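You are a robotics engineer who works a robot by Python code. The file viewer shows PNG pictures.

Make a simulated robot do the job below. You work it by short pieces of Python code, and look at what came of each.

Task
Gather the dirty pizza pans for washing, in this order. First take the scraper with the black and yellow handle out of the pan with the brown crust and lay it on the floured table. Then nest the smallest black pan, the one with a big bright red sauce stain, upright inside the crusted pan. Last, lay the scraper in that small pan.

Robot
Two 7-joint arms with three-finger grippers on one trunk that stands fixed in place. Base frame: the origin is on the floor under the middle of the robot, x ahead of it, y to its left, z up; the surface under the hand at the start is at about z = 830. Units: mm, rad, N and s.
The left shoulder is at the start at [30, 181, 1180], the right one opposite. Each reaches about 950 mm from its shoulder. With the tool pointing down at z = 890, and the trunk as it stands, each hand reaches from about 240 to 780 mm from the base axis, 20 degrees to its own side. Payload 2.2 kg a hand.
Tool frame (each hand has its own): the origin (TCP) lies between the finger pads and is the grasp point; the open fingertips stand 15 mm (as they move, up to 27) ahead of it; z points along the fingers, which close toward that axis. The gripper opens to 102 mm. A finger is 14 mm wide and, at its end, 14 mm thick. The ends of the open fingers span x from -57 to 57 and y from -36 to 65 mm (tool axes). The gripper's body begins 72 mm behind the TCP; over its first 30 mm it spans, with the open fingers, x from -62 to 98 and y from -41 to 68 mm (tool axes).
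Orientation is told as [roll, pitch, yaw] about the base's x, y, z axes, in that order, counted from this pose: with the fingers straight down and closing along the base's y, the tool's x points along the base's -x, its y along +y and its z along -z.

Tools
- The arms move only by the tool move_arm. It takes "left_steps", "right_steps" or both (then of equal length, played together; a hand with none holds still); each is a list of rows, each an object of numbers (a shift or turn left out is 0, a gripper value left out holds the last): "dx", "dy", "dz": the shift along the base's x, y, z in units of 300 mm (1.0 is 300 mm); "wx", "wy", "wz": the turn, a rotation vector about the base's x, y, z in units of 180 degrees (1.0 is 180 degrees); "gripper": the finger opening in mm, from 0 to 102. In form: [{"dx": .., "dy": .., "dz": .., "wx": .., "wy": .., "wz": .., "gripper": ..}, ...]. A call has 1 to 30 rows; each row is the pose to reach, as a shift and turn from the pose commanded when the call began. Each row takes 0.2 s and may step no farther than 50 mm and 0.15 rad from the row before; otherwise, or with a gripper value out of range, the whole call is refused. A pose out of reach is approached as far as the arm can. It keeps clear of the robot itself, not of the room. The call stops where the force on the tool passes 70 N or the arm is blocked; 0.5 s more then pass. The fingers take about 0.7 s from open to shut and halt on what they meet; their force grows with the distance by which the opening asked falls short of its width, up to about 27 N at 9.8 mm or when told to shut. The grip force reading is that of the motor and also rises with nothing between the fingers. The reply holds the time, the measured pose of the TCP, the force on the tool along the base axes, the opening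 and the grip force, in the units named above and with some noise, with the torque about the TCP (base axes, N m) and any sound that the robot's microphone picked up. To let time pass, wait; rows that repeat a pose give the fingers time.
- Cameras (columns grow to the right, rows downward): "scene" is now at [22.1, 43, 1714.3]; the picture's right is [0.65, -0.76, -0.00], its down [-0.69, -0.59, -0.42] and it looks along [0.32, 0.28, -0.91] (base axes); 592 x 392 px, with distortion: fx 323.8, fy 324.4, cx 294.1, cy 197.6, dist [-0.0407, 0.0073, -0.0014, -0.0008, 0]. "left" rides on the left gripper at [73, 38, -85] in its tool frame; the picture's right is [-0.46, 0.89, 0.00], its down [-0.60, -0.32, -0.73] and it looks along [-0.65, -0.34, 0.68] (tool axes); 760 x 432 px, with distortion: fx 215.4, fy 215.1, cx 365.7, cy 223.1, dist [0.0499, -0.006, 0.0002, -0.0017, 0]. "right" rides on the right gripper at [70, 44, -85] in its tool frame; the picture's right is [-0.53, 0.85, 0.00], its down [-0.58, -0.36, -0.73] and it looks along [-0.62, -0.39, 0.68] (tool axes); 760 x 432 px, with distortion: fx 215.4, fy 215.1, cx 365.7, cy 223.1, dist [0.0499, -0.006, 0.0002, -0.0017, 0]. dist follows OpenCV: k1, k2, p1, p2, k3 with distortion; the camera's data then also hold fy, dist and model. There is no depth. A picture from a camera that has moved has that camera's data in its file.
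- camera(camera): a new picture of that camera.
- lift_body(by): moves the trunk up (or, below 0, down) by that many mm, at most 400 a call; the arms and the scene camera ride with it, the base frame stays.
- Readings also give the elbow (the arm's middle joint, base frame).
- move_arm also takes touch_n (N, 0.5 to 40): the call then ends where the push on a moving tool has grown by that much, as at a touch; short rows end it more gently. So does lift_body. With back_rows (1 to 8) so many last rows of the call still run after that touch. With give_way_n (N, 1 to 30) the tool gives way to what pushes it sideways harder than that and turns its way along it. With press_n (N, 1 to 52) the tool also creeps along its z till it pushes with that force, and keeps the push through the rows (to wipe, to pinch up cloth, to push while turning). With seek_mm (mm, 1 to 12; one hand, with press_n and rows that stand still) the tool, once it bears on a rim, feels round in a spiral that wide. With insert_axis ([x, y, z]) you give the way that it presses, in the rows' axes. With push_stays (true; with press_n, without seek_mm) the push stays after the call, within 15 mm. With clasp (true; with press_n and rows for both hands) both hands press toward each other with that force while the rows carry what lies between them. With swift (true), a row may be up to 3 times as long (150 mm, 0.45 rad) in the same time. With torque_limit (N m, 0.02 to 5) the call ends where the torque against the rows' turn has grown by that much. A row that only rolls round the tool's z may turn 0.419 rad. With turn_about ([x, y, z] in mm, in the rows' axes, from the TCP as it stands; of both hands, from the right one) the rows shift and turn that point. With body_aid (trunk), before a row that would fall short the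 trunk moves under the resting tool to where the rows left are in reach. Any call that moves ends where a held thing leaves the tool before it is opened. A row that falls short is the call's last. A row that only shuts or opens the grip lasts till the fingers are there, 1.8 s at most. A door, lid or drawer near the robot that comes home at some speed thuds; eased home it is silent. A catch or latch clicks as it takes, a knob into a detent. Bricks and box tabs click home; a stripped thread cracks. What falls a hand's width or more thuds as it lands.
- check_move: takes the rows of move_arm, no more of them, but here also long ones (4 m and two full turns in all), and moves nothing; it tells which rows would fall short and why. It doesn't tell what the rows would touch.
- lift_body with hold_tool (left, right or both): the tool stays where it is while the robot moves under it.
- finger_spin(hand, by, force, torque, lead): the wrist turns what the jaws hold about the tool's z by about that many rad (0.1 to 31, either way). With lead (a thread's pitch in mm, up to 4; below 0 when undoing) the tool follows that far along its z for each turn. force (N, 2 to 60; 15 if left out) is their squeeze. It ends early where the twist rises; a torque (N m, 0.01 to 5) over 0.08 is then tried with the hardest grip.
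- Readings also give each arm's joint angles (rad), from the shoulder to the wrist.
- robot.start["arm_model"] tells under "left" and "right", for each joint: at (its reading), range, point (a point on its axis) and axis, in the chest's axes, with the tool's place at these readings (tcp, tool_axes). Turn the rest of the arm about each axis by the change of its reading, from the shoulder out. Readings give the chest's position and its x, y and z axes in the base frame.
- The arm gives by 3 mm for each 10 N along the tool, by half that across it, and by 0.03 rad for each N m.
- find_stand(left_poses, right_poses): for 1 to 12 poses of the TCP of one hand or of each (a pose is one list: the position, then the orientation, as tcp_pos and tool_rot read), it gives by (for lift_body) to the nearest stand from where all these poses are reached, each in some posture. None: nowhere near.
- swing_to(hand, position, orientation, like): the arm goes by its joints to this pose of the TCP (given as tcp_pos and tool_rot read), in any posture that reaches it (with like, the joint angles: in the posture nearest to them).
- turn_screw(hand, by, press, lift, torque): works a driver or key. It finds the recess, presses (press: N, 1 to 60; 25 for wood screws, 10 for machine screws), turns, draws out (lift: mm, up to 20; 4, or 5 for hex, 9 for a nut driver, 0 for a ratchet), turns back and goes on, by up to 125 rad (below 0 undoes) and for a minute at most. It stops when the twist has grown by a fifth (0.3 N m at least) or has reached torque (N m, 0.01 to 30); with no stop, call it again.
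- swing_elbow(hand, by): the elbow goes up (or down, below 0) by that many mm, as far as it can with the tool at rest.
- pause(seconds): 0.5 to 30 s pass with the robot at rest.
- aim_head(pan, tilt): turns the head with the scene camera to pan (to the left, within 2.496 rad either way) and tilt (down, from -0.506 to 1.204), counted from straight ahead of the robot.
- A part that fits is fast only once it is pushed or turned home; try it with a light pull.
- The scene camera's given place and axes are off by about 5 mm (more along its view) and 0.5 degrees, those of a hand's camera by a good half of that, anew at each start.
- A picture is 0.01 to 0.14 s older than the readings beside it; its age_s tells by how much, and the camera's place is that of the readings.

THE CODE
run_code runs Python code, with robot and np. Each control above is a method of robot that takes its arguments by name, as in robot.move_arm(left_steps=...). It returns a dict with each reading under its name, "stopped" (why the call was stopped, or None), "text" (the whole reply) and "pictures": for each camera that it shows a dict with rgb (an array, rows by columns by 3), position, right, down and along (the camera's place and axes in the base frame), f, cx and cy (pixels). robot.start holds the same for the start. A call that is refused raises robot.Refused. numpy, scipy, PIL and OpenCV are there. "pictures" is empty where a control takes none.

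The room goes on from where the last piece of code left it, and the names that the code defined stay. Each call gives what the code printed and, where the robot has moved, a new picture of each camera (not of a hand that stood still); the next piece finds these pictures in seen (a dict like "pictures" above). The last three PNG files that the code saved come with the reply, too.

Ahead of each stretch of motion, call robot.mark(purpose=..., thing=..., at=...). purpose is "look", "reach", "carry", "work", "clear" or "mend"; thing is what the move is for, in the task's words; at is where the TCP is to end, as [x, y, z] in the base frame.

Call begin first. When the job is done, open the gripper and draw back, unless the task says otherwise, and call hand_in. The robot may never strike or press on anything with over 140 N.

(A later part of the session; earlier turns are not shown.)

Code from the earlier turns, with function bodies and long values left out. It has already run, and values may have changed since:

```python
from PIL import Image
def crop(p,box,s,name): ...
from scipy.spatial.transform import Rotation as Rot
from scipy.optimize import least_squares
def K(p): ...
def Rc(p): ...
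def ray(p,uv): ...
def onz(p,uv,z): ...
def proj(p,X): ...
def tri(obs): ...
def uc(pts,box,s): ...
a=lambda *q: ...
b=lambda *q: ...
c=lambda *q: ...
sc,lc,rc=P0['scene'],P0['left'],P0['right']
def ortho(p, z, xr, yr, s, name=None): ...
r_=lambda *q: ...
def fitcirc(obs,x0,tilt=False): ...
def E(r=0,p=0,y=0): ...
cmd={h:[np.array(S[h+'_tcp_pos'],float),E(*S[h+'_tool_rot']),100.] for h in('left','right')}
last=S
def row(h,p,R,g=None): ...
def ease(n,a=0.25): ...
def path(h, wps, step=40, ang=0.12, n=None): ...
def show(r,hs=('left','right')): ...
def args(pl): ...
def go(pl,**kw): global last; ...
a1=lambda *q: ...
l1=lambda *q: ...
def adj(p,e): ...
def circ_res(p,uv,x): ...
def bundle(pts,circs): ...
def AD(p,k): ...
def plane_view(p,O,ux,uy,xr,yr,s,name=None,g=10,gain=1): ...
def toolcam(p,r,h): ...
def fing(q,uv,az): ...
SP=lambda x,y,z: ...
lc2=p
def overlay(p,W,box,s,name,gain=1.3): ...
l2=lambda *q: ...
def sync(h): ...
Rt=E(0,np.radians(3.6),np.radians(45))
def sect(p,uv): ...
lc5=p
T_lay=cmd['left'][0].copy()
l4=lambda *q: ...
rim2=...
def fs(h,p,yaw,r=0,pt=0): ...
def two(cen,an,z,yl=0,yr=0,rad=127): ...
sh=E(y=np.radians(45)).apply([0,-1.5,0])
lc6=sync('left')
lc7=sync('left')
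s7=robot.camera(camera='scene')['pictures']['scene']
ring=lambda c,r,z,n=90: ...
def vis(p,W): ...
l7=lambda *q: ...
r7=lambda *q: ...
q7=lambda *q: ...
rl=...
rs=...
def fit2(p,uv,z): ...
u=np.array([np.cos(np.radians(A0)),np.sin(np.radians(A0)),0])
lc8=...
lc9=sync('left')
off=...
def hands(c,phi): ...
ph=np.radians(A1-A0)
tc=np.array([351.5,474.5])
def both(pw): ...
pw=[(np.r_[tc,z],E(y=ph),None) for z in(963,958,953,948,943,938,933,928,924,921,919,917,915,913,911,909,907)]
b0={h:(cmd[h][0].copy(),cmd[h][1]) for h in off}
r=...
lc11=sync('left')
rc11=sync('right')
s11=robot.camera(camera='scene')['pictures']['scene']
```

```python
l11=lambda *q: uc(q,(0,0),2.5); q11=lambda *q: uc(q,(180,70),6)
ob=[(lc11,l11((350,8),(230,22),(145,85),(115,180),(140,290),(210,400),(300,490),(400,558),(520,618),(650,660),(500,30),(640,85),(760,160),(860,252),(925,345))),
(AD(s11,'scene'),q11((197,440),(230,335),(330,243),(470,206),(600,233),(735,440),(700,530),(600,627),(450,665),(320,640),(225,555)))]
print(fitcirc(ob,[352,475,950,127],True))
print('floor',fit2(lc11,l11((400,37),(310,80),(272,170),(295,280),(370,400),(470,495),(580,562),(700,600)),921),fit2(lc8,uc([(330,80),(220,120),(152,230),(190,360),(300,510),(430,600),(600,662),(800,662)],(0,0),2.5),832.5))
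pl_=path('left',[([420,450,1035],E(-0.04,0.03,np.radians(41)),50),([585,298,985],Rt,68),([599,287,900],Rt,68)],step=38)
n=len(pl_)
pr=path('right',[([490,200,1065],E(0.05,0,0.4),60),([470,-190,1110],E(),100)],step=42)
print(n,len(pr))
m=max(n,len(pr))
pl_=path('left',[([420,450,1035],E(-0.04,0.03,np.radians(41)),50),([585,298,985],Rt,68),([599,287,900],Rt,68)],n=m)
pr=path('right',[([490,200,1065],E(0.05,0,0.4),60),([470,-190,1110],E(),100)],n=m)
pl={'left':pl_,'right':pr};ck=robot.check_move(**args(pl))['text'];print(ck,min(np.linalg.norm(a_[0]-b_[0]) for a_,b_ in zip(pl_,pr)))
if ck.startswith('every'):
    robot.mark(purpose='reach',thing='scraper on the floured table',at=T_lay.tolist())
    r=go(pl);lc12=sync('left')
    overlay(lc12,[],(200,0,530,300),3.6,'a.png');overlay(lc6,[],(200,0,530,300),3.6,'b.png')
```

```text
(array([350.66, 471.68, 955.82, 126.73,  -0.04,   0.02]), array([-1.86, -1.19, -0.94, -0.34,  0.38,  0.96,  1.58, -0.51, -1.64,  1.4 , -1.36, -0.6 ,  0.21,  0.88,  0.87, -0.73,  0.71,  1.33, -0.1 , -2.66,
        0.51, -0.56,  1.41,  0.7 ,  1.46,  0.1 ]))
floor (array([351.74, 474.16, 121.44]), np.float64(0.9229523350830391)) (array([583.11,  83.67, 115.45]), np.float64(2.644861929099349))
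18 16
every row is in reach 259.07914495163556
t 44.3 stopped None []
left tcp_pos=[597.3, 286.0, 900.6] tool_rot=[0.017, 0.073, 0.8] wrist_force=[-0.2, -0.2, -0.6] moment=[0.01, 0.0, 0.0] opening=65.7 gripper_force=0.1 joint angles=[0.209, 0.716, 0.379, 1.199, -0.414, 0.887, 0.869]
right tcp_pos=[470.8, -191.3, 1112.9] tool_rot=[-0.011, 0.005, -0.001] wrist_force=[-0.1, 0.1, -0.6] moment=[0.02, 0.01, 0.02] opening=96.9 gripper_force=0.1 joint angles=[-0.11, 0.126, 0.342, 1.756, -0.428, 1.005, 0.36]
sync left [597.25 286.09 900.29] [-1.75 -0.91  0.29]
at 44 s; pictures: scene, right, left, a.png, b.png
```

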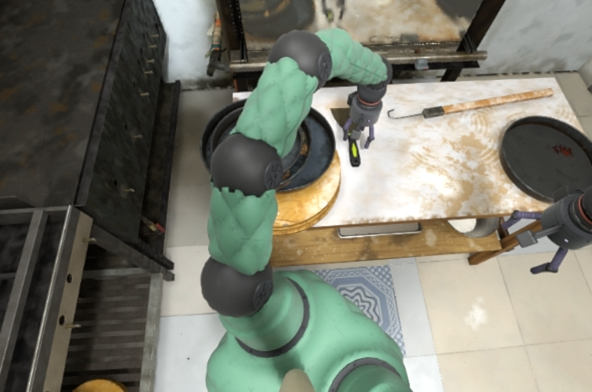

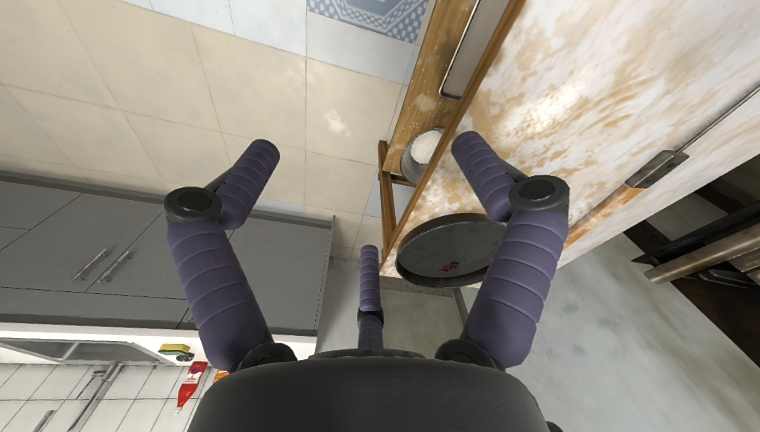

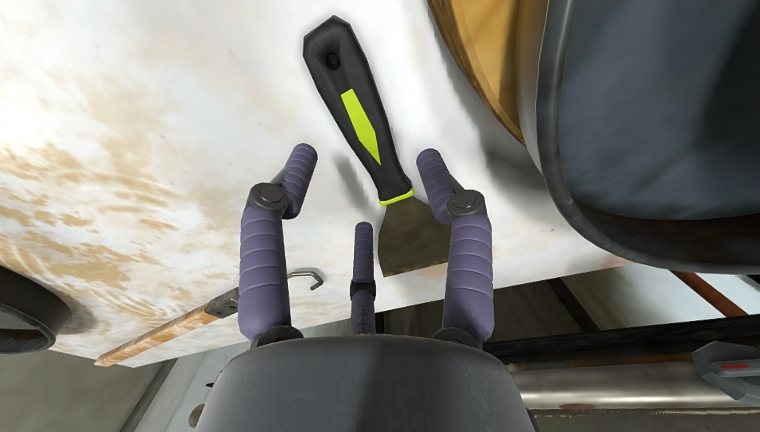

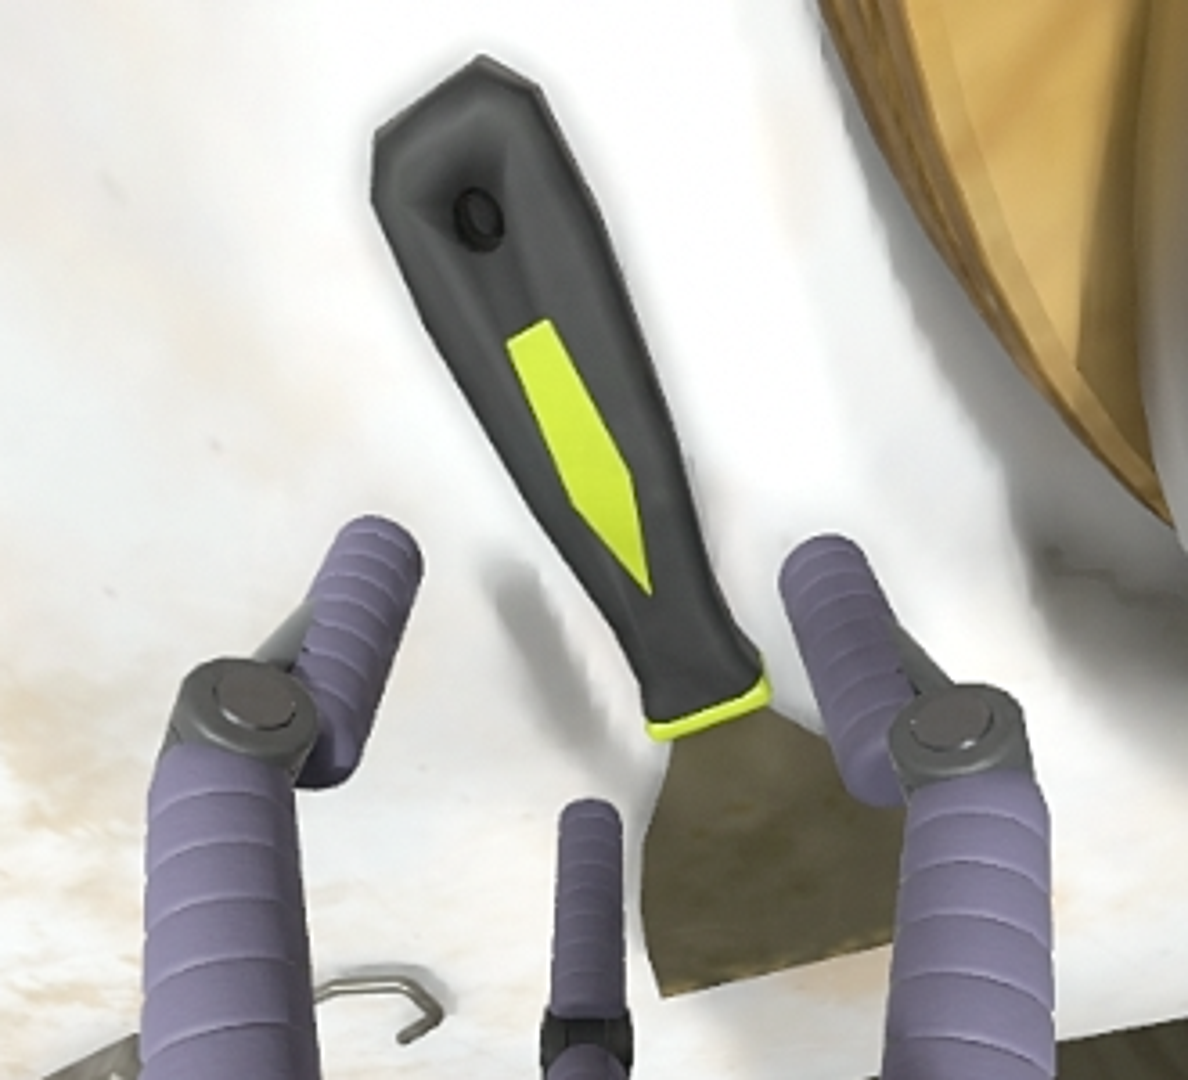

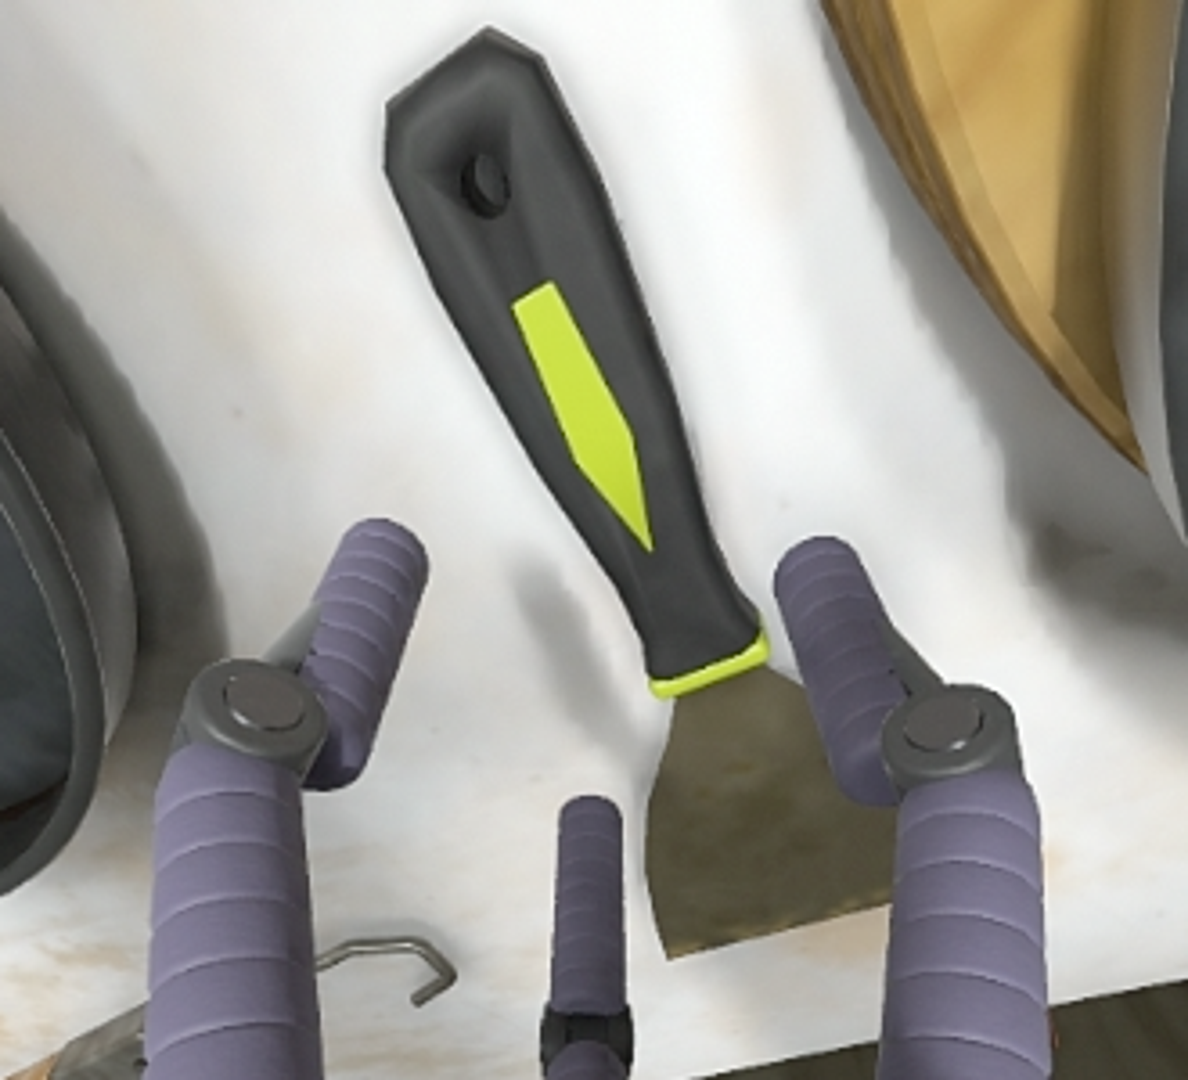

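```python
for nm,p_,q_ in(('now',lc12,l2((650,597),(528,332),(664,997))),('after release',lc6,l2((652,553),(532,293),(668,959))),('held',lc5,l2((642,735),(463,441),(662,1082)))):
    print(nm,onz(p_,q_[0],851.5),onz(p_,q_[1],854),onz(p_,q_[2],830.5))
cmd['left'][1]=E(*last['left_tool_rot'])
Tg=T_lay+[0,0,-0.3]
r=go({'left':path('left',[(Tg+sh,Rt,None)],step=12)})
if not r['stopped'] and np.linalg.norm(r['left_wrist_force'])<4:
    sync('left')
    r=go({'left':[(Tg,Rt,g) for g in(52,44,36,0)]})
lc13=sync('left');st13=last;overlay(lc13,[],(200,0,530,310),3.6,'a.png');
```

```text
now [[591.75 294.21 851.5 ]] [[555.75 260.59 854.  ]] [[748.66 359.95 830.5 ]]
after release [[591.87 293.3  851.5 ]] [[555.83 259.27 854.  ]] [[750.03 358.53 830.5 ]]
held [[595.66 295.43 851.5 ]] [[559.42 260.73 854.  ]] [[742.98 354.32 830.5 ]]
t 46.4 stopped None []
left tcp_pos=[599.9, 289.6, 857.8] tool_rot=[0.0, 0.06, 0.791] wrist_force=[-0.4, 0.4, -0.2] moment=[-0.02, 0.01, 0.0] opening=65.7 gripper_force=0.0 joint angles=[0.239, 0.782, 0.398, 1.164, -0.433, 0.812, 0.862]
sync left [600.24 288.84 857.44] [ 1.23  0.45 -1.09]
t 47.7 stopped None [('left_mean force', [0.92, 0.71, 1.95]), ('right_mean force', [0.05, -0.14, -0.14])]
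left tcp_pos=[597.2, 289.5, 858.4] tool_rot=[0.001, 0.059, 0.791] wrist_force=[2.1, 0.5, 1.4] moment=[0.02, -0.01, 0.0] opening=42.9 gripper_force=24.4 joint angles=[0.241, 0.771, 0.403, 1.175, -0.436, 0.808, 0.862]
sync left [597.44 289.4  858.8 ] [-0.51 -0.05  0.28]
at 48 s; pictures: scene, left, a.png
```

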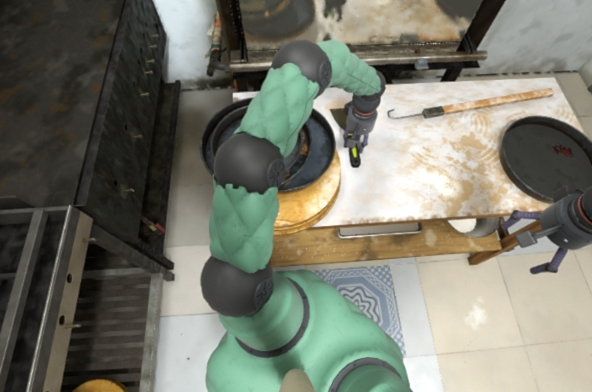

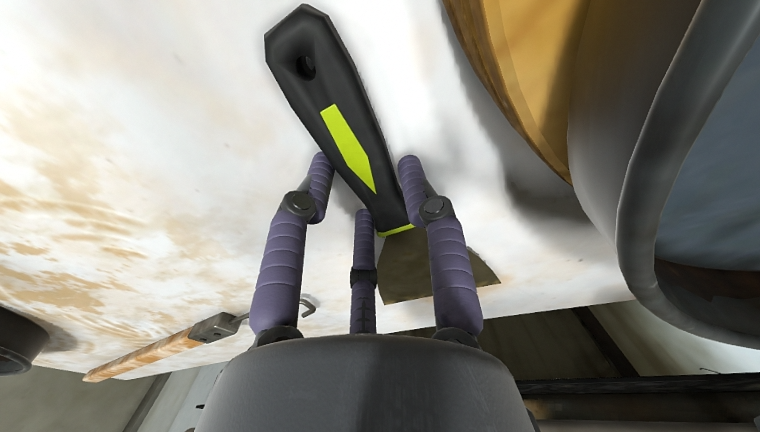

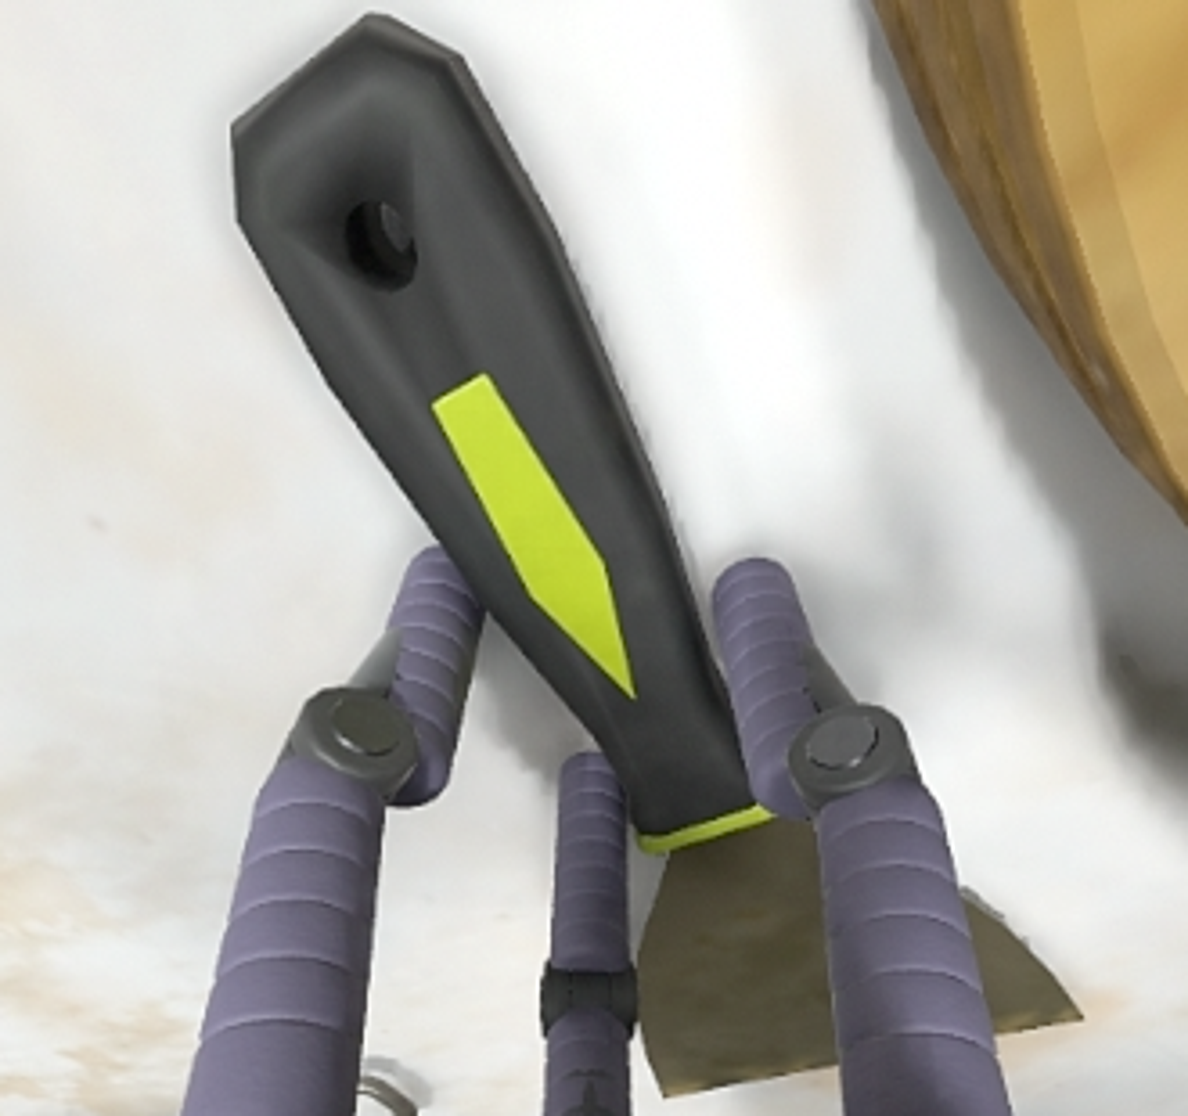

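```python
cR=onz(lc7,[(558,211.5)],831)[0];cL=onz(lc7,[(754,108.5)],831)[0];cR8=onz(lc8,[(612,195.5)],831)[0]
print(cR,cL,cR8,np.linalg.norm(cR-cL))
print(tri([(lc7,(558,211.5)),(lc8,(612,195.5)),(lc9,(665,224.5)),(lc12,l2(664,997)),(lc6,l2(668,959))]))
print(tri([(lc7,(556,59)),(lc8,(510,73)),(lc9,(559.5,85.5)),(lc12,l2(650,597)),(lc6,l2(652,553))]))
print(tri([(lc8,(421,44.5)),(lc9,(442,52)),(lc12,l2(528,332)),(lc6,l2(532,293))]))
en=onz(lc12,l2((375,133),(480,55)),843);print(en,np.linalg.norm(en.mean(0)-(cR+cL)/2))
Rm=E(*st13['left_tool_rot']);T=cmd['left'][0]
G=lambda uv,z:Rm.inv().apply(onz(lc13,l2(*uv),z)-T)
print(G([(232,124),(368,13)],843),G([(665,1097),(1083,1018)],831))
print(Rm.inv().apply(np.array([cR,cL,*en])-T))
```

```text
[750.08 359.67 831.  ] [666.78 449.15 831.  ] [751.44 357.21 831.  ] 122.24798998896217
(array([745.62, 356.07, 834.51]), array([0.21, 1.61, 1.75, 2.57, 0.69]))
(array([596.63, 294.6 , 842.63]), array([1.13, 1.97, 1.23, 1.65, 0.89]))
(array([561.6 , 258.78, 830.09]), array([0.63, 1.36, 1.29, 0.93]))
[[542.06 233.91 843.  ]
 [529.73 246.44 843.  ]] 238.50748343525618
[[-78.84  -0.72 -20.49]
 [-78.56  16.58 -20.49]] [[159.54 -59.93 -18.37]
 [161.99  62.78 -18.35]]
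[[158.67 -59.15 -18.42]
 [163.71  63.   -18.24]
 [-77.32   0.34 -20.4 ]
 [-77.08  17.92 -20.4 ]]
at 48 s; pictures: none, as the robot has not moved
```

```python
pc=np.array([351.5,473.5,922.5]);yw=np.radians(45);Rf=E(0,np.radians(11.8),yw)
blade=np.array([158,1.5,-18.4])
dirn=np.array([np.cos(yw-0.028),np.sin(yw-0.028),0])
Tf=pc+90*dirn-Rf.apply(blade);print(Tf)
scr=np.array([[-80,8,-22],[-60,8,-32],[158,-60,-18.4],[158,63,-18.4],[0,0,-27]])
W=Tf+Rf.apply(scr);print(W,np.linalg.norm(W[:,:2]-pc[:2],axis=1))
ws=path('left',[([580,292,985],E(0,np.radians(4.5),yw),None),([450,355,1035],E(0,np.radians(7),yw),None),(Tf+[12,-6,56],E(0,np.radians(10.5),yw),None),(Tf+[0,0,24],Rf,None)],step=32)
for w in ws:
    W=w[0]+w[1].apply(scr);print(w[0],W[:,2].round(),(np.linalg.norm(W[:,:2]-pc[:2],axis=1)).round(),(np.linalg.norm(W[:,:2]-[411,436],axis=1)-163).round())
ck=robot.check_move(**args({'left':ws+[(Tf-[0,0,8],Rf,None)]}))['text'];print(ck)
```

```text
[311.26 427.57 972.82]
[[247.04 374.67 967.65]
 [259.44 387.07 953.77]
 [460.38 491.85 922.5 ]
 [373.41 578.82 922.5 ]
 [307.35 423.67 946.39]] [143.8  126.27 110.42 107.57  66.58]
[597.4  289.4  865.54] [849. 837. 837. 837. 839.] [298. 297. 415. 313. 307.] [ 71.  67. 185.  90.  74.]
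[597.07 289.44 879.55] [863. 851. 851. 851. 853.] [298. 296. 415. 313. 307.] [ 70.  67. 185.  89.  74.]
[595.98 289.59 900.22] [883. 872. 872. 872. 873.] [297. 296. 414. 312. 306.] [ 70.  66. 184.  88.  73.]
[593.5  289.94 926.13] [910. 898. 897. 897. 899.] [296. 294. 412. 309. 304.] [ 68.  64. 181.  86.  71.]
[589.08 290.58 954.04] [938. 926. 924. 924. 927.] [292. 290. 407. 305. 300.] [ 65.  61. 177.  81.  67.]
[583.26 291.47 976.65] [961. 949. 946. 946. 950.] [288. 286. 401. 299. 294.] [ 62.  57. 171.  75.  62.]
[575.04 293.5  992.21] [977. 965. 961. 961. 965.] [282. 279. 393. 290. 287.] [ 56.  51. 162.  67.  54.]
[ 556.88  301.41 1006.  ] [991. 979. 974. 974. 979.] [265. 262. 373. 272. 268.] [ 41.  35. 143.  49.  35.]
[ 530.91  314.01 1018.14] [1004.  992.  985.  985.  991.] [241. 237. 344. 245. 240.] [ 20.  12. 115.  25.   8.]
[ 500.92  329.1  1027.64] [1014. 1002.  993.  993. 1001.] [215. 208. 311. 215. 208.] [ -2. -12.  82.  -1. -23.]
[ 470.73  344.48 1033.54] [1021. 1009.  997.  997. 1007.] [190. 182. 278. 186. 176.] [-19. -32.  50. -24. -53.]
[ 443.78  358.15 1034.99] [1023. 1011.  997.  997. 1008.] [170. 160. 249. 162. 148.] [-29. -45.  22. -39. -77.]
[ 415.54  372.79 1034.71] [1024. 1011.  995.  995. 1008.] [153. 141. 218. 139. 120.] [-33. -50.  -7. -49. -97.]
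[ 385.82  388.5  1033.96] [1024. 1011.  993.  993. 1007.] [141. 126. 186. 120.  93.] [ -29.  -47.  -36.  -50. -105.]
[ 357.79  403.42 1032.65] [1024. 1011.  989.  989. 1006.] [136. 119. 157. 108.  73.] [-18. -36. -60. -42. -96.]
[ 335.38  415.29 1030.73] [1023. 1009.  986.  986. 1004.] [137. 119. 134. 105.  64.] [ -5. -22. -76. -31. -81.]
[ 322.54  421.93 1028.56] [1022. 1008.  982.  982. 1002.] [140. 122. 122. 106.  64.] [  4. -13. -83. -23. -69.]
[ 315.95  425.25 1015.93] [1010.  996.  967.  967.  989.] [142. 124. 115. 107.  65.] [  8.  -8. -86. -18. -63.]
[ 312.59  426.92 1002.84] [997. 984. 953. 953. 976.] [143. 126. 112. 107.  66.] [ 11.  -5. -88. -16. -60.]
[311.26 427.57 996.82] [992. 978. 946. 946. 970.] [144. 126. 110. 108.  67.] [ 12.  -4. -88. -15. -59.]
every row is in reach
at 48 s; pictures: scene
```

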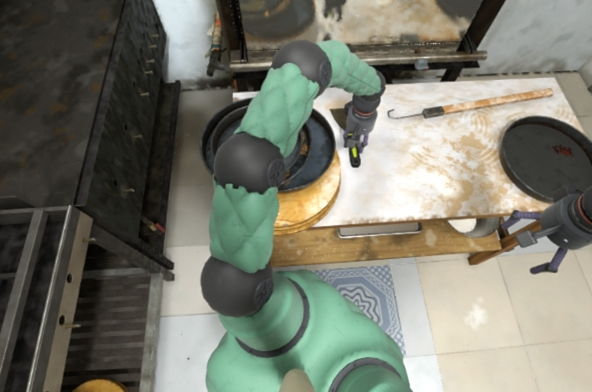

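```python
robot.mark(purpose='carry',thing='scraper, into the small pan',at=Tf.tolist())
r=go({'left':ws});lc14=sync('left')
overlay(lc14,vis(lc14,ring(pc,127,953,120)),(0,0,760,432),1.65,'a.png',1.7);
```

```text
t 52.4 stopped None []
left tcp_pos=[310.0, 429.5, 995.9] tool_rot=[0.001, 0.197, 0.785] wrist_force=[-0.3, -0.4, -1.9] moment=[-0.03, 0.0, 0.0] opening=42.9 gripper_force=24.8 joint angles=[0.672, -0.01, 0.461, 1.854, -0.34, 0.845, 0.365]
sync left [310.48 429.31 996.41] [-0.77  1.74 -0.41]
at 52 s; pictures: scene, left, a.png
```

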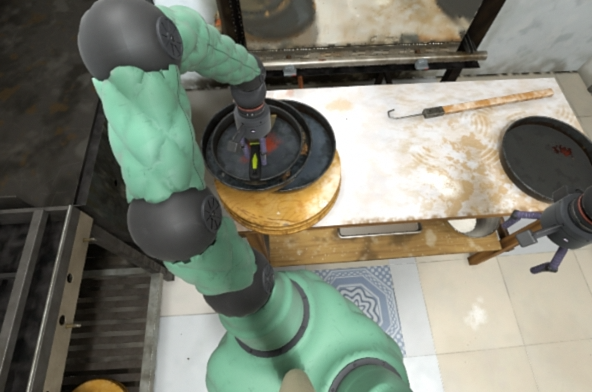

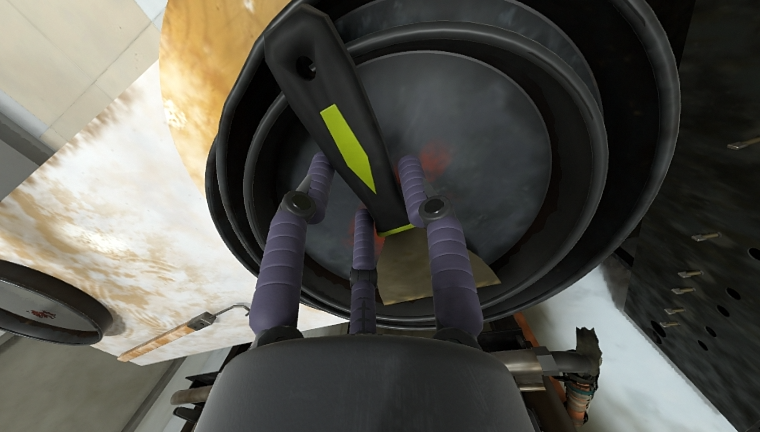

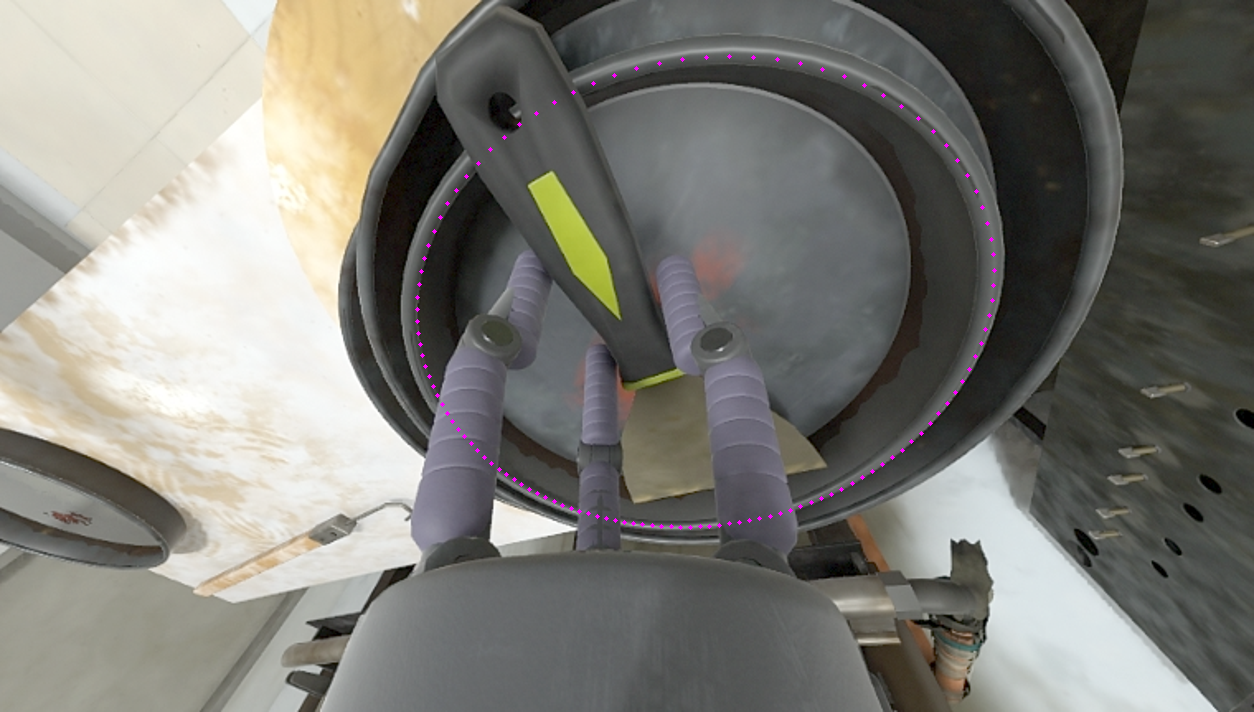

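```python
p0=cmd['left'][0].copy();Rf2=E(0,np.radians(12.3),yw)
r=go({'left':[(p0-[0,0,d]-dirn*4*min(1,d/12),Rf2,None) for d in [5,10,14,17,19,21,23,25,27,29,31,33]]},touch_n=2.5)
lc15=sync('left')
print(E(y=-yw).apply(r['left_moment']))
overlay(lc15,[],(200,0,580,340),3.2,'a.png',1.7);
```

```text
t 54.0 stopped stopped in row 5 (left hand): the force on the tool changed by as much as was asked; the commanded pose now lies on the row's line, as far along as the tool got []
left tcp_pos=[309.0, 425.1, 982.5] tool_rot=[0.003, 0.208, 0.787] wrist_force=[0.8, 0.9, -0.5] moment=[-0.09, 0.04, 0.0] opening=42.4 gripper_force=24.2 joint angles=[0.681, 0.009, 0.478, 1.854, -0.346, 0.819, 0.37]
sync left [308.62 426.   981.97] [-0.38  0.9  -0.53]
[-0.04  0.09  0.  ]
at 54 s; pictures: scene, left, a.png
```

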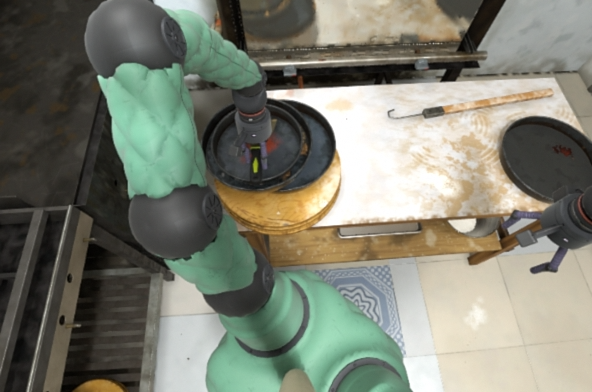

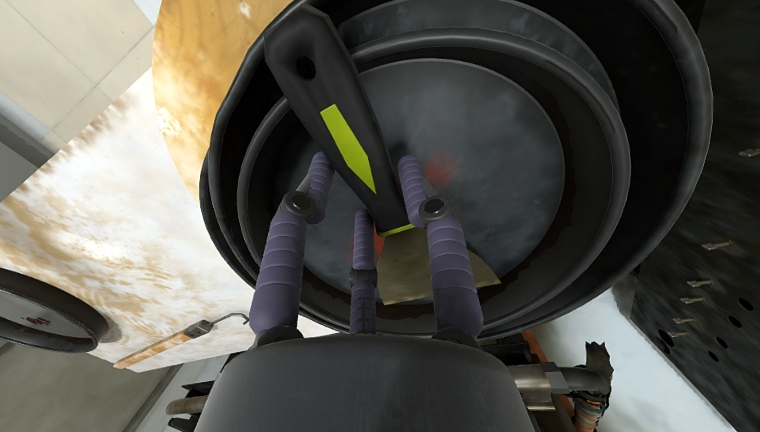

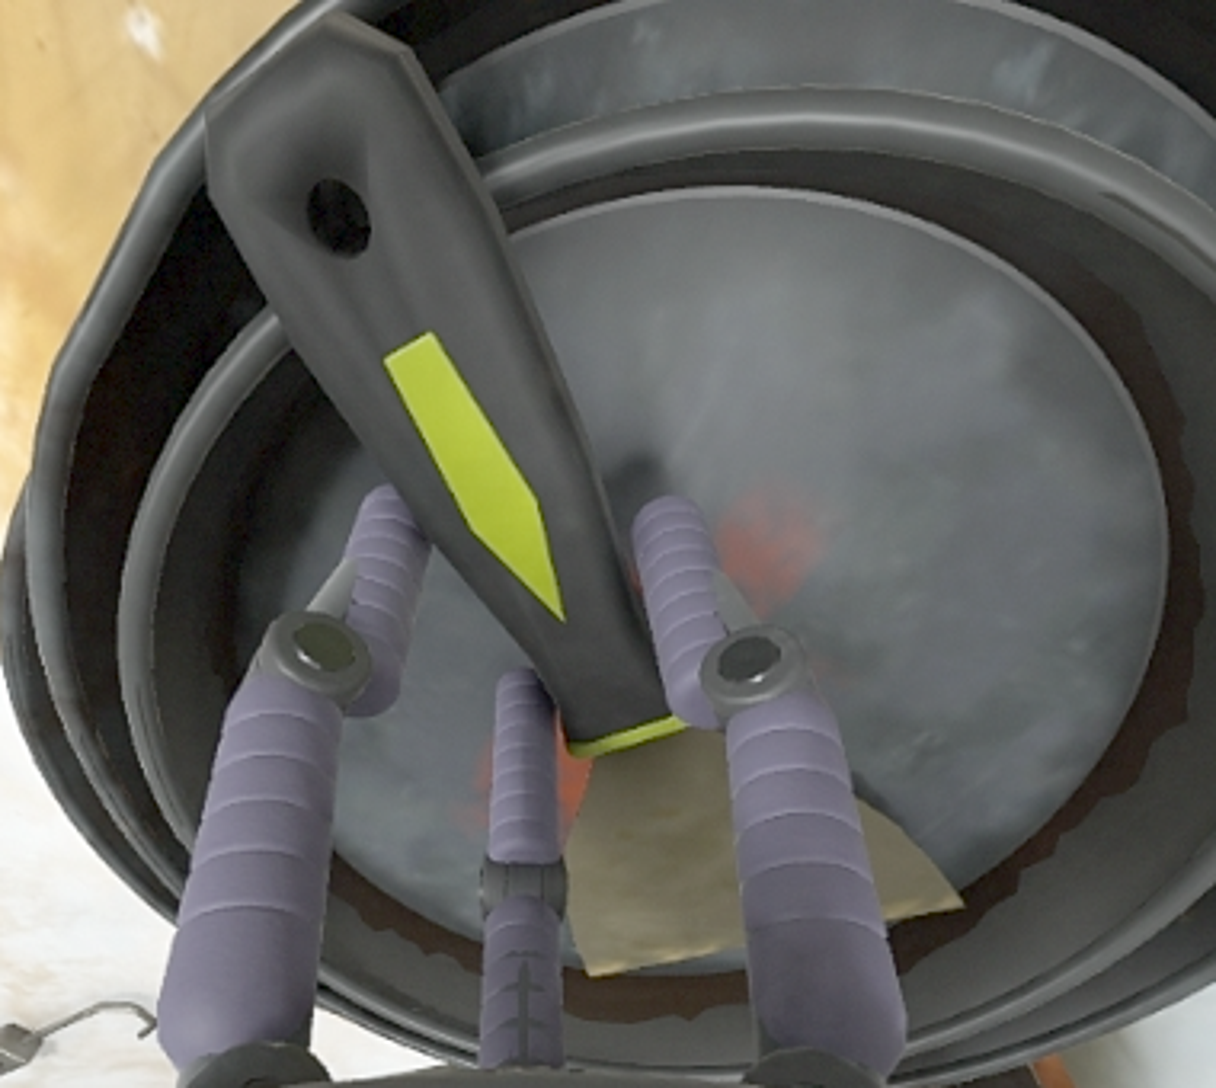

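```python
from scipy.ndimage import map_coordinates
l14=lambda *q: uc(q,(0,0),1.65); l15=lambda *q: uc(q,(200,0),3.2)
sm14=l14((600,76),(660,56),(740,46),(820,55),(890,87),(950,145),(985,210),(993,280),(978,355),(935,422),(860,482),(462,168),(425,228),(410,300),(422,375),(530,492),(660,526))
sm15=l15((520,178),(640,137),(800,117),(950,132),(1080,180),(1190,255),(260,345),(190,440),(145,560),(140,680),(175,810),(400,1020),(640,1066),(1000,1000),(1150,900))
cr14=l14((1040,20),(1085,75),(1104,150),(1098,240),(1065,330),(1010,405),(930,470),(850,510),(425,85),(380,165),(365,250),(372,330),(405,415))
overlay(rc11,[],(200,0,760,260),2.2,'b.png',1.9)
ob2=ob+[(lc14,sm14),(lc15,sm15)]
x,f=fitcirc(ob2,[352,475,950,127],True);print(x[:4],np.degrees(x[4:]),np.abs(f).max())
def fitR(obs,R,x0):
    r=least_squares(lambda x:np.concatenate([circ_res(p,uv,np.r_[x[:3],R,x[3:]]) for p,uv in obs]),np.r_[x0,0,0],x_scale=[1,1,1,.01,.01]);return r.x[:3],np.degrees(r.x[3:]),np.sqrt(np.mean(r.fun**2))
for nm,o in(('lc11',ob[:1]),('lc14',[(lc14,sm14)]),('lc15',[(lc15,sm15)]),('scene',ob[1:]),('table lc7',[(lc7,rl)]),('table scene',[(AD(s7,'scene'),rs)])):print(nm,fitR(o,127.3,[352,475,950] if 'table' not in nm else [586,80,862]))
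print('crust14',fitR([(lc14,cr14)],158,[352,475,948]));print('crust2',fitR([(lc2,rim2),(lc2,np.array([(546,225),(535,265),(505,300)]))],158,[352,475,948]))
```

```text
[350.35 472.93 955.13 126.94] [-0.94  1.89] 8.10003257410061
lc11 (array([352.13, 474.1 , 956.1 ]), array([-1.3 ,  1.92]), np.float64(0.5649908727477566))
lc14 (array([350.47, 472.06, 954.74]), array([-0.38,  0.18]), np.float64(1.4744395185122374))
lc15 (array([350.51, 472.85, 951.55]), array([-1.45,  2.06]), np.float64(0.8976398917010799))
scene (array([353.06, 475.5 , 947.95]), array([-2.15, -0.02]), np.float64(0.2516983561469987))
table lc7 (array([586.26,  79.96, 860.12]), array([-0.86,  0.87]), np.float64(0.7157723913002902))
table scene (array([586.02,  78.54, 862.66]), array([0.26, 0.91]), np.float64(0.31838985718656343))
crust14 (array([354.54, 479.75, 947.15]), array([0.15, 1.35]), np.float64(1.2699163981206327))
crust2 (array([351.85, 473.33, 945.74]), array([ 0.04, -0.28]), np.float64(0.9233830494001579))
at 54 s; pictures: b.png
```

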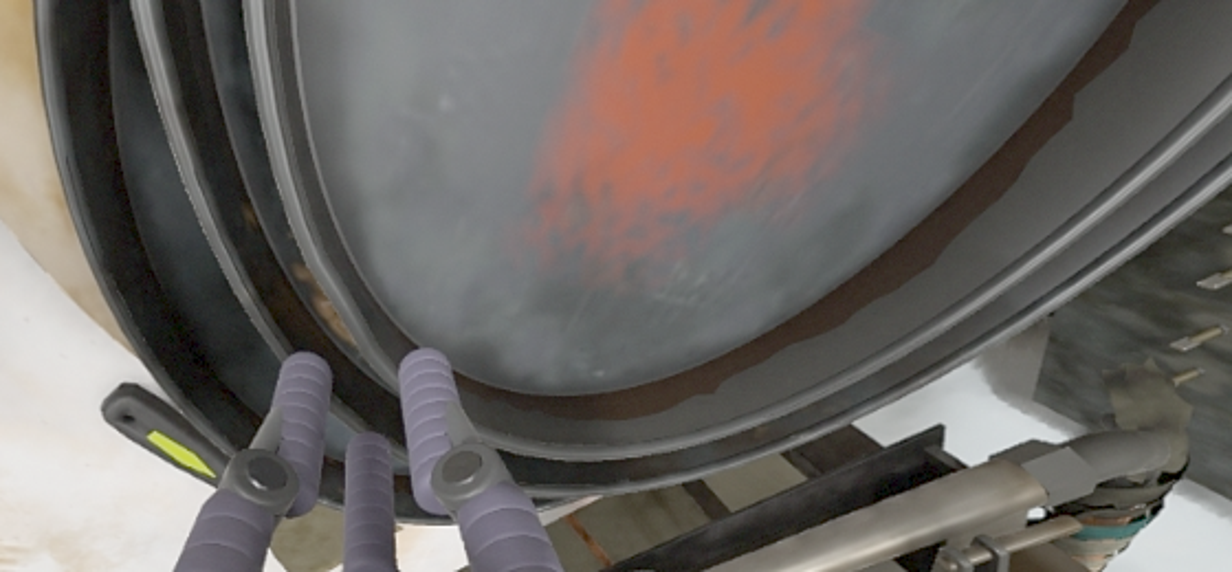

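```python
p0,Q0=cmd['left'][0].copy(),cmd['left'][1];pv=p0+Q0.apply([-62,8,-32]);ax=E(y=yw).apply([0,1,0])
ws=[]
for dg in (0.6,1.1,1.5,1.9,2.2,2.5,2.8,3.1):
    D=Rot.from_rotvec(ax*np.radians(dg));ws.append((pv+D.apply(p0-pv),D*Q0,None))
r=go({'left':ws},torque_limit=0.2)
lc16=sync('left');print(E(y=-yw).apply(r['left_moment']),cmd['left'][0]+E(*r['left_tool_rot']).apply(scr))
overlay(lc16,[],(200,0,580,340),3.2,'a.png',1.7);
```

```text
t 56.2 stopped None []
left tcp_pos=[309.1, 425.5, 979.6] tool_rot=[0.006, 0.265, 0.784] wrist_force=[0.1, 0.7, 0.1] moment=[-0.07, 0.02, -0.03] opening=42.4 gripper_force=24.5 joint angles=[0.686, 0.056, 0.466, 1.815, -0.321, 0.876, 0.347]
sync left [309.03 426.07 978.91] [-0.24 -0.56  0.61]
[-0.04  0.06 -0.03] [[244.54 373.25 978.68]
 [256.31 385.07 963.79]
 [455.81 487.87 919.43]
 [369.1  575.1  920.14]
 [303.9  421.19 952.86]]
at 56 s; pictures: scene, left, a.png
```

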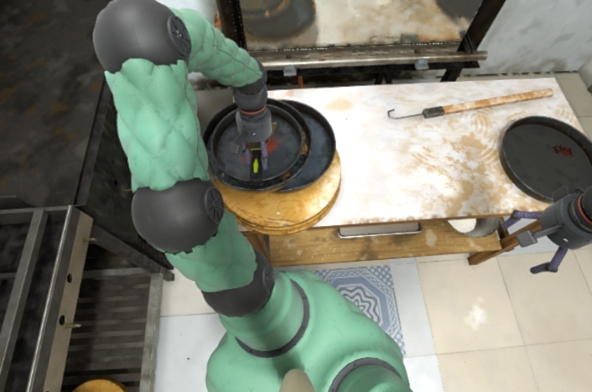

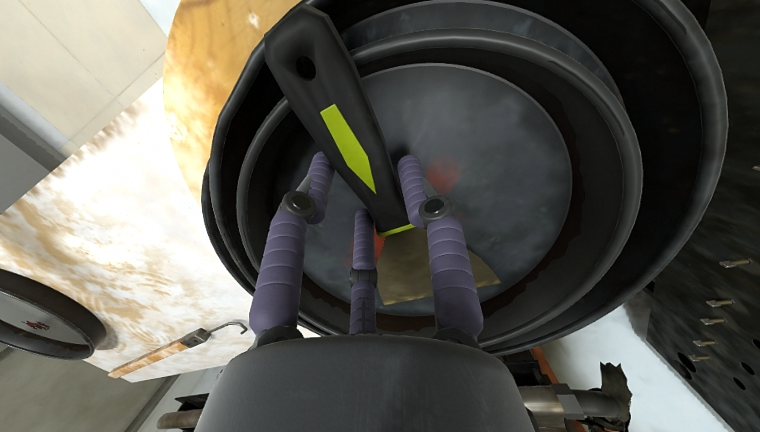

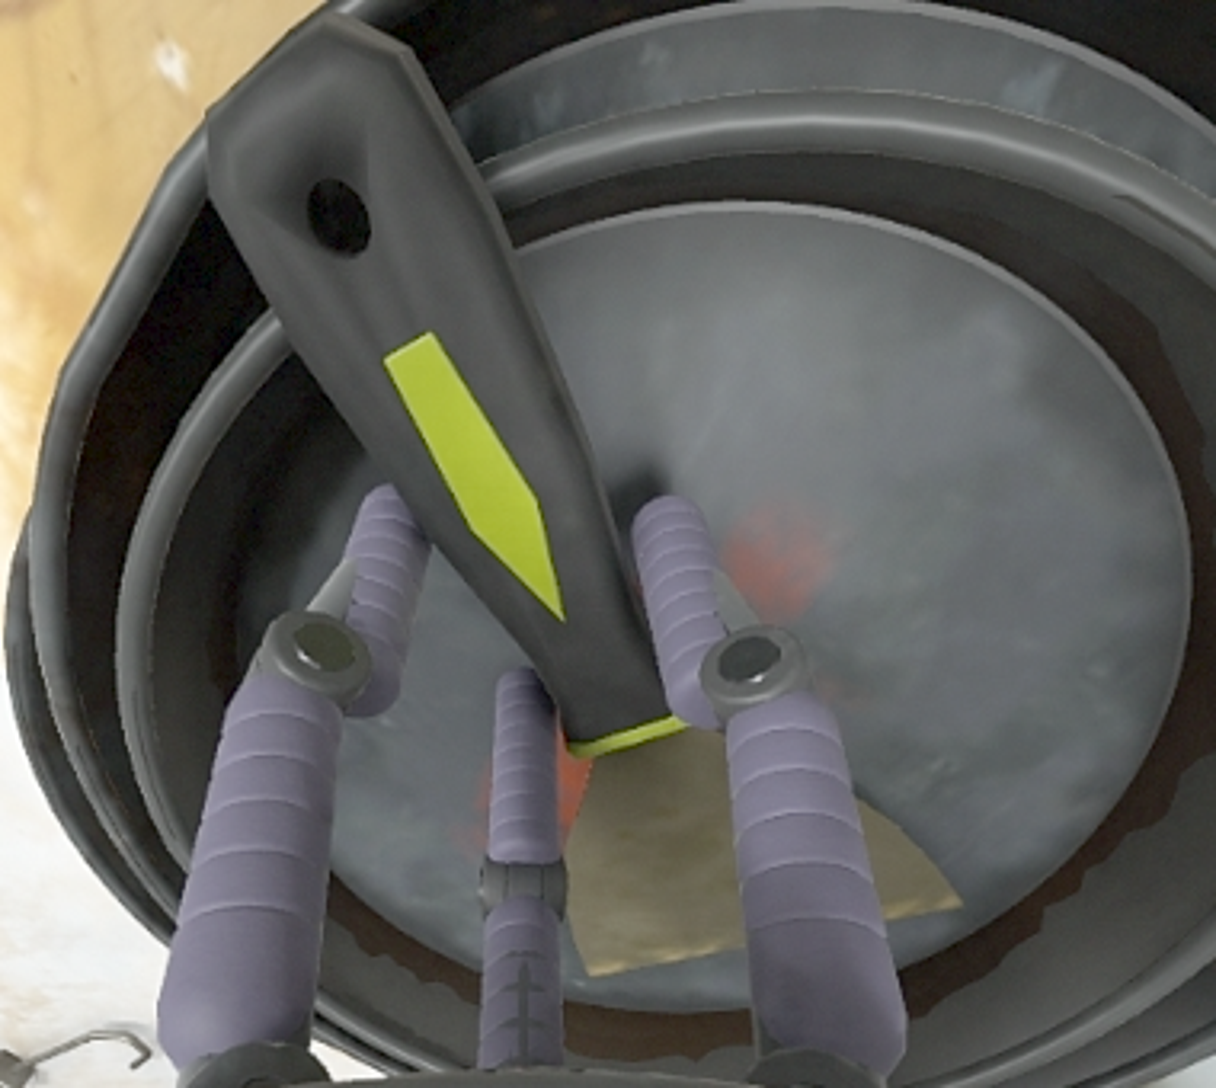

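```python
p0,Q0=cmd['left'][0].copy(),cmd['left'][1];endp=[330,480,1165]
robot.mark(purpose='clear',thing='scraper',at=endp)
cmd['left'][2]=66
ws=[(p0,Q0,50),(p0,Q0,58),(p0,Q0,66),(p0+Q0.apply([0,-1.5,1]),Q0,66)]+path('left',[(p0+Q0.apply([0,-3,55]),Q0,66),(endp,E(0,0.1,yw),100)],step=28)
r=go({'left':ws})
sF=robot.camera(camera='scene')['pictures']['scene'];lF=robot.camera(camera='left')['pictures']['left']
overlay(AD(sF,'scene'),ring(tc,158.5,946,40),(180,70,360,240),6,'a.png',1.4)
overlay(lF,[],(200,0,600,260),3,'b.png',1.6)
d=np.abs(sF['rgb'].astype(int)-sc['rgb']).astype('u1')
Image.fromarray(np.vstack([np.hstack([sc['rgb'],sF['rgb']]),np.hstack([d,(sc['rgb']//2+sF['rgb']//2)])])).save('c.png')
```

```text
t 60.6 stopped None []
left tcp_pos=[328.8, 479.1, 1164.4] tool_rot=[0.001, 0.105, 0.783] wrist_force=[0.1, 0.3, -0.2] moment=[0.01, -0.04, 0.02] opening=97.7 gripper_force=0.1 joint angles=[0.616, -0.12, 0.26, 1.707, -0.288, 1.208, 0.272]
at 61 s; pictures: scene, left, a.png, b.png, c.png
```

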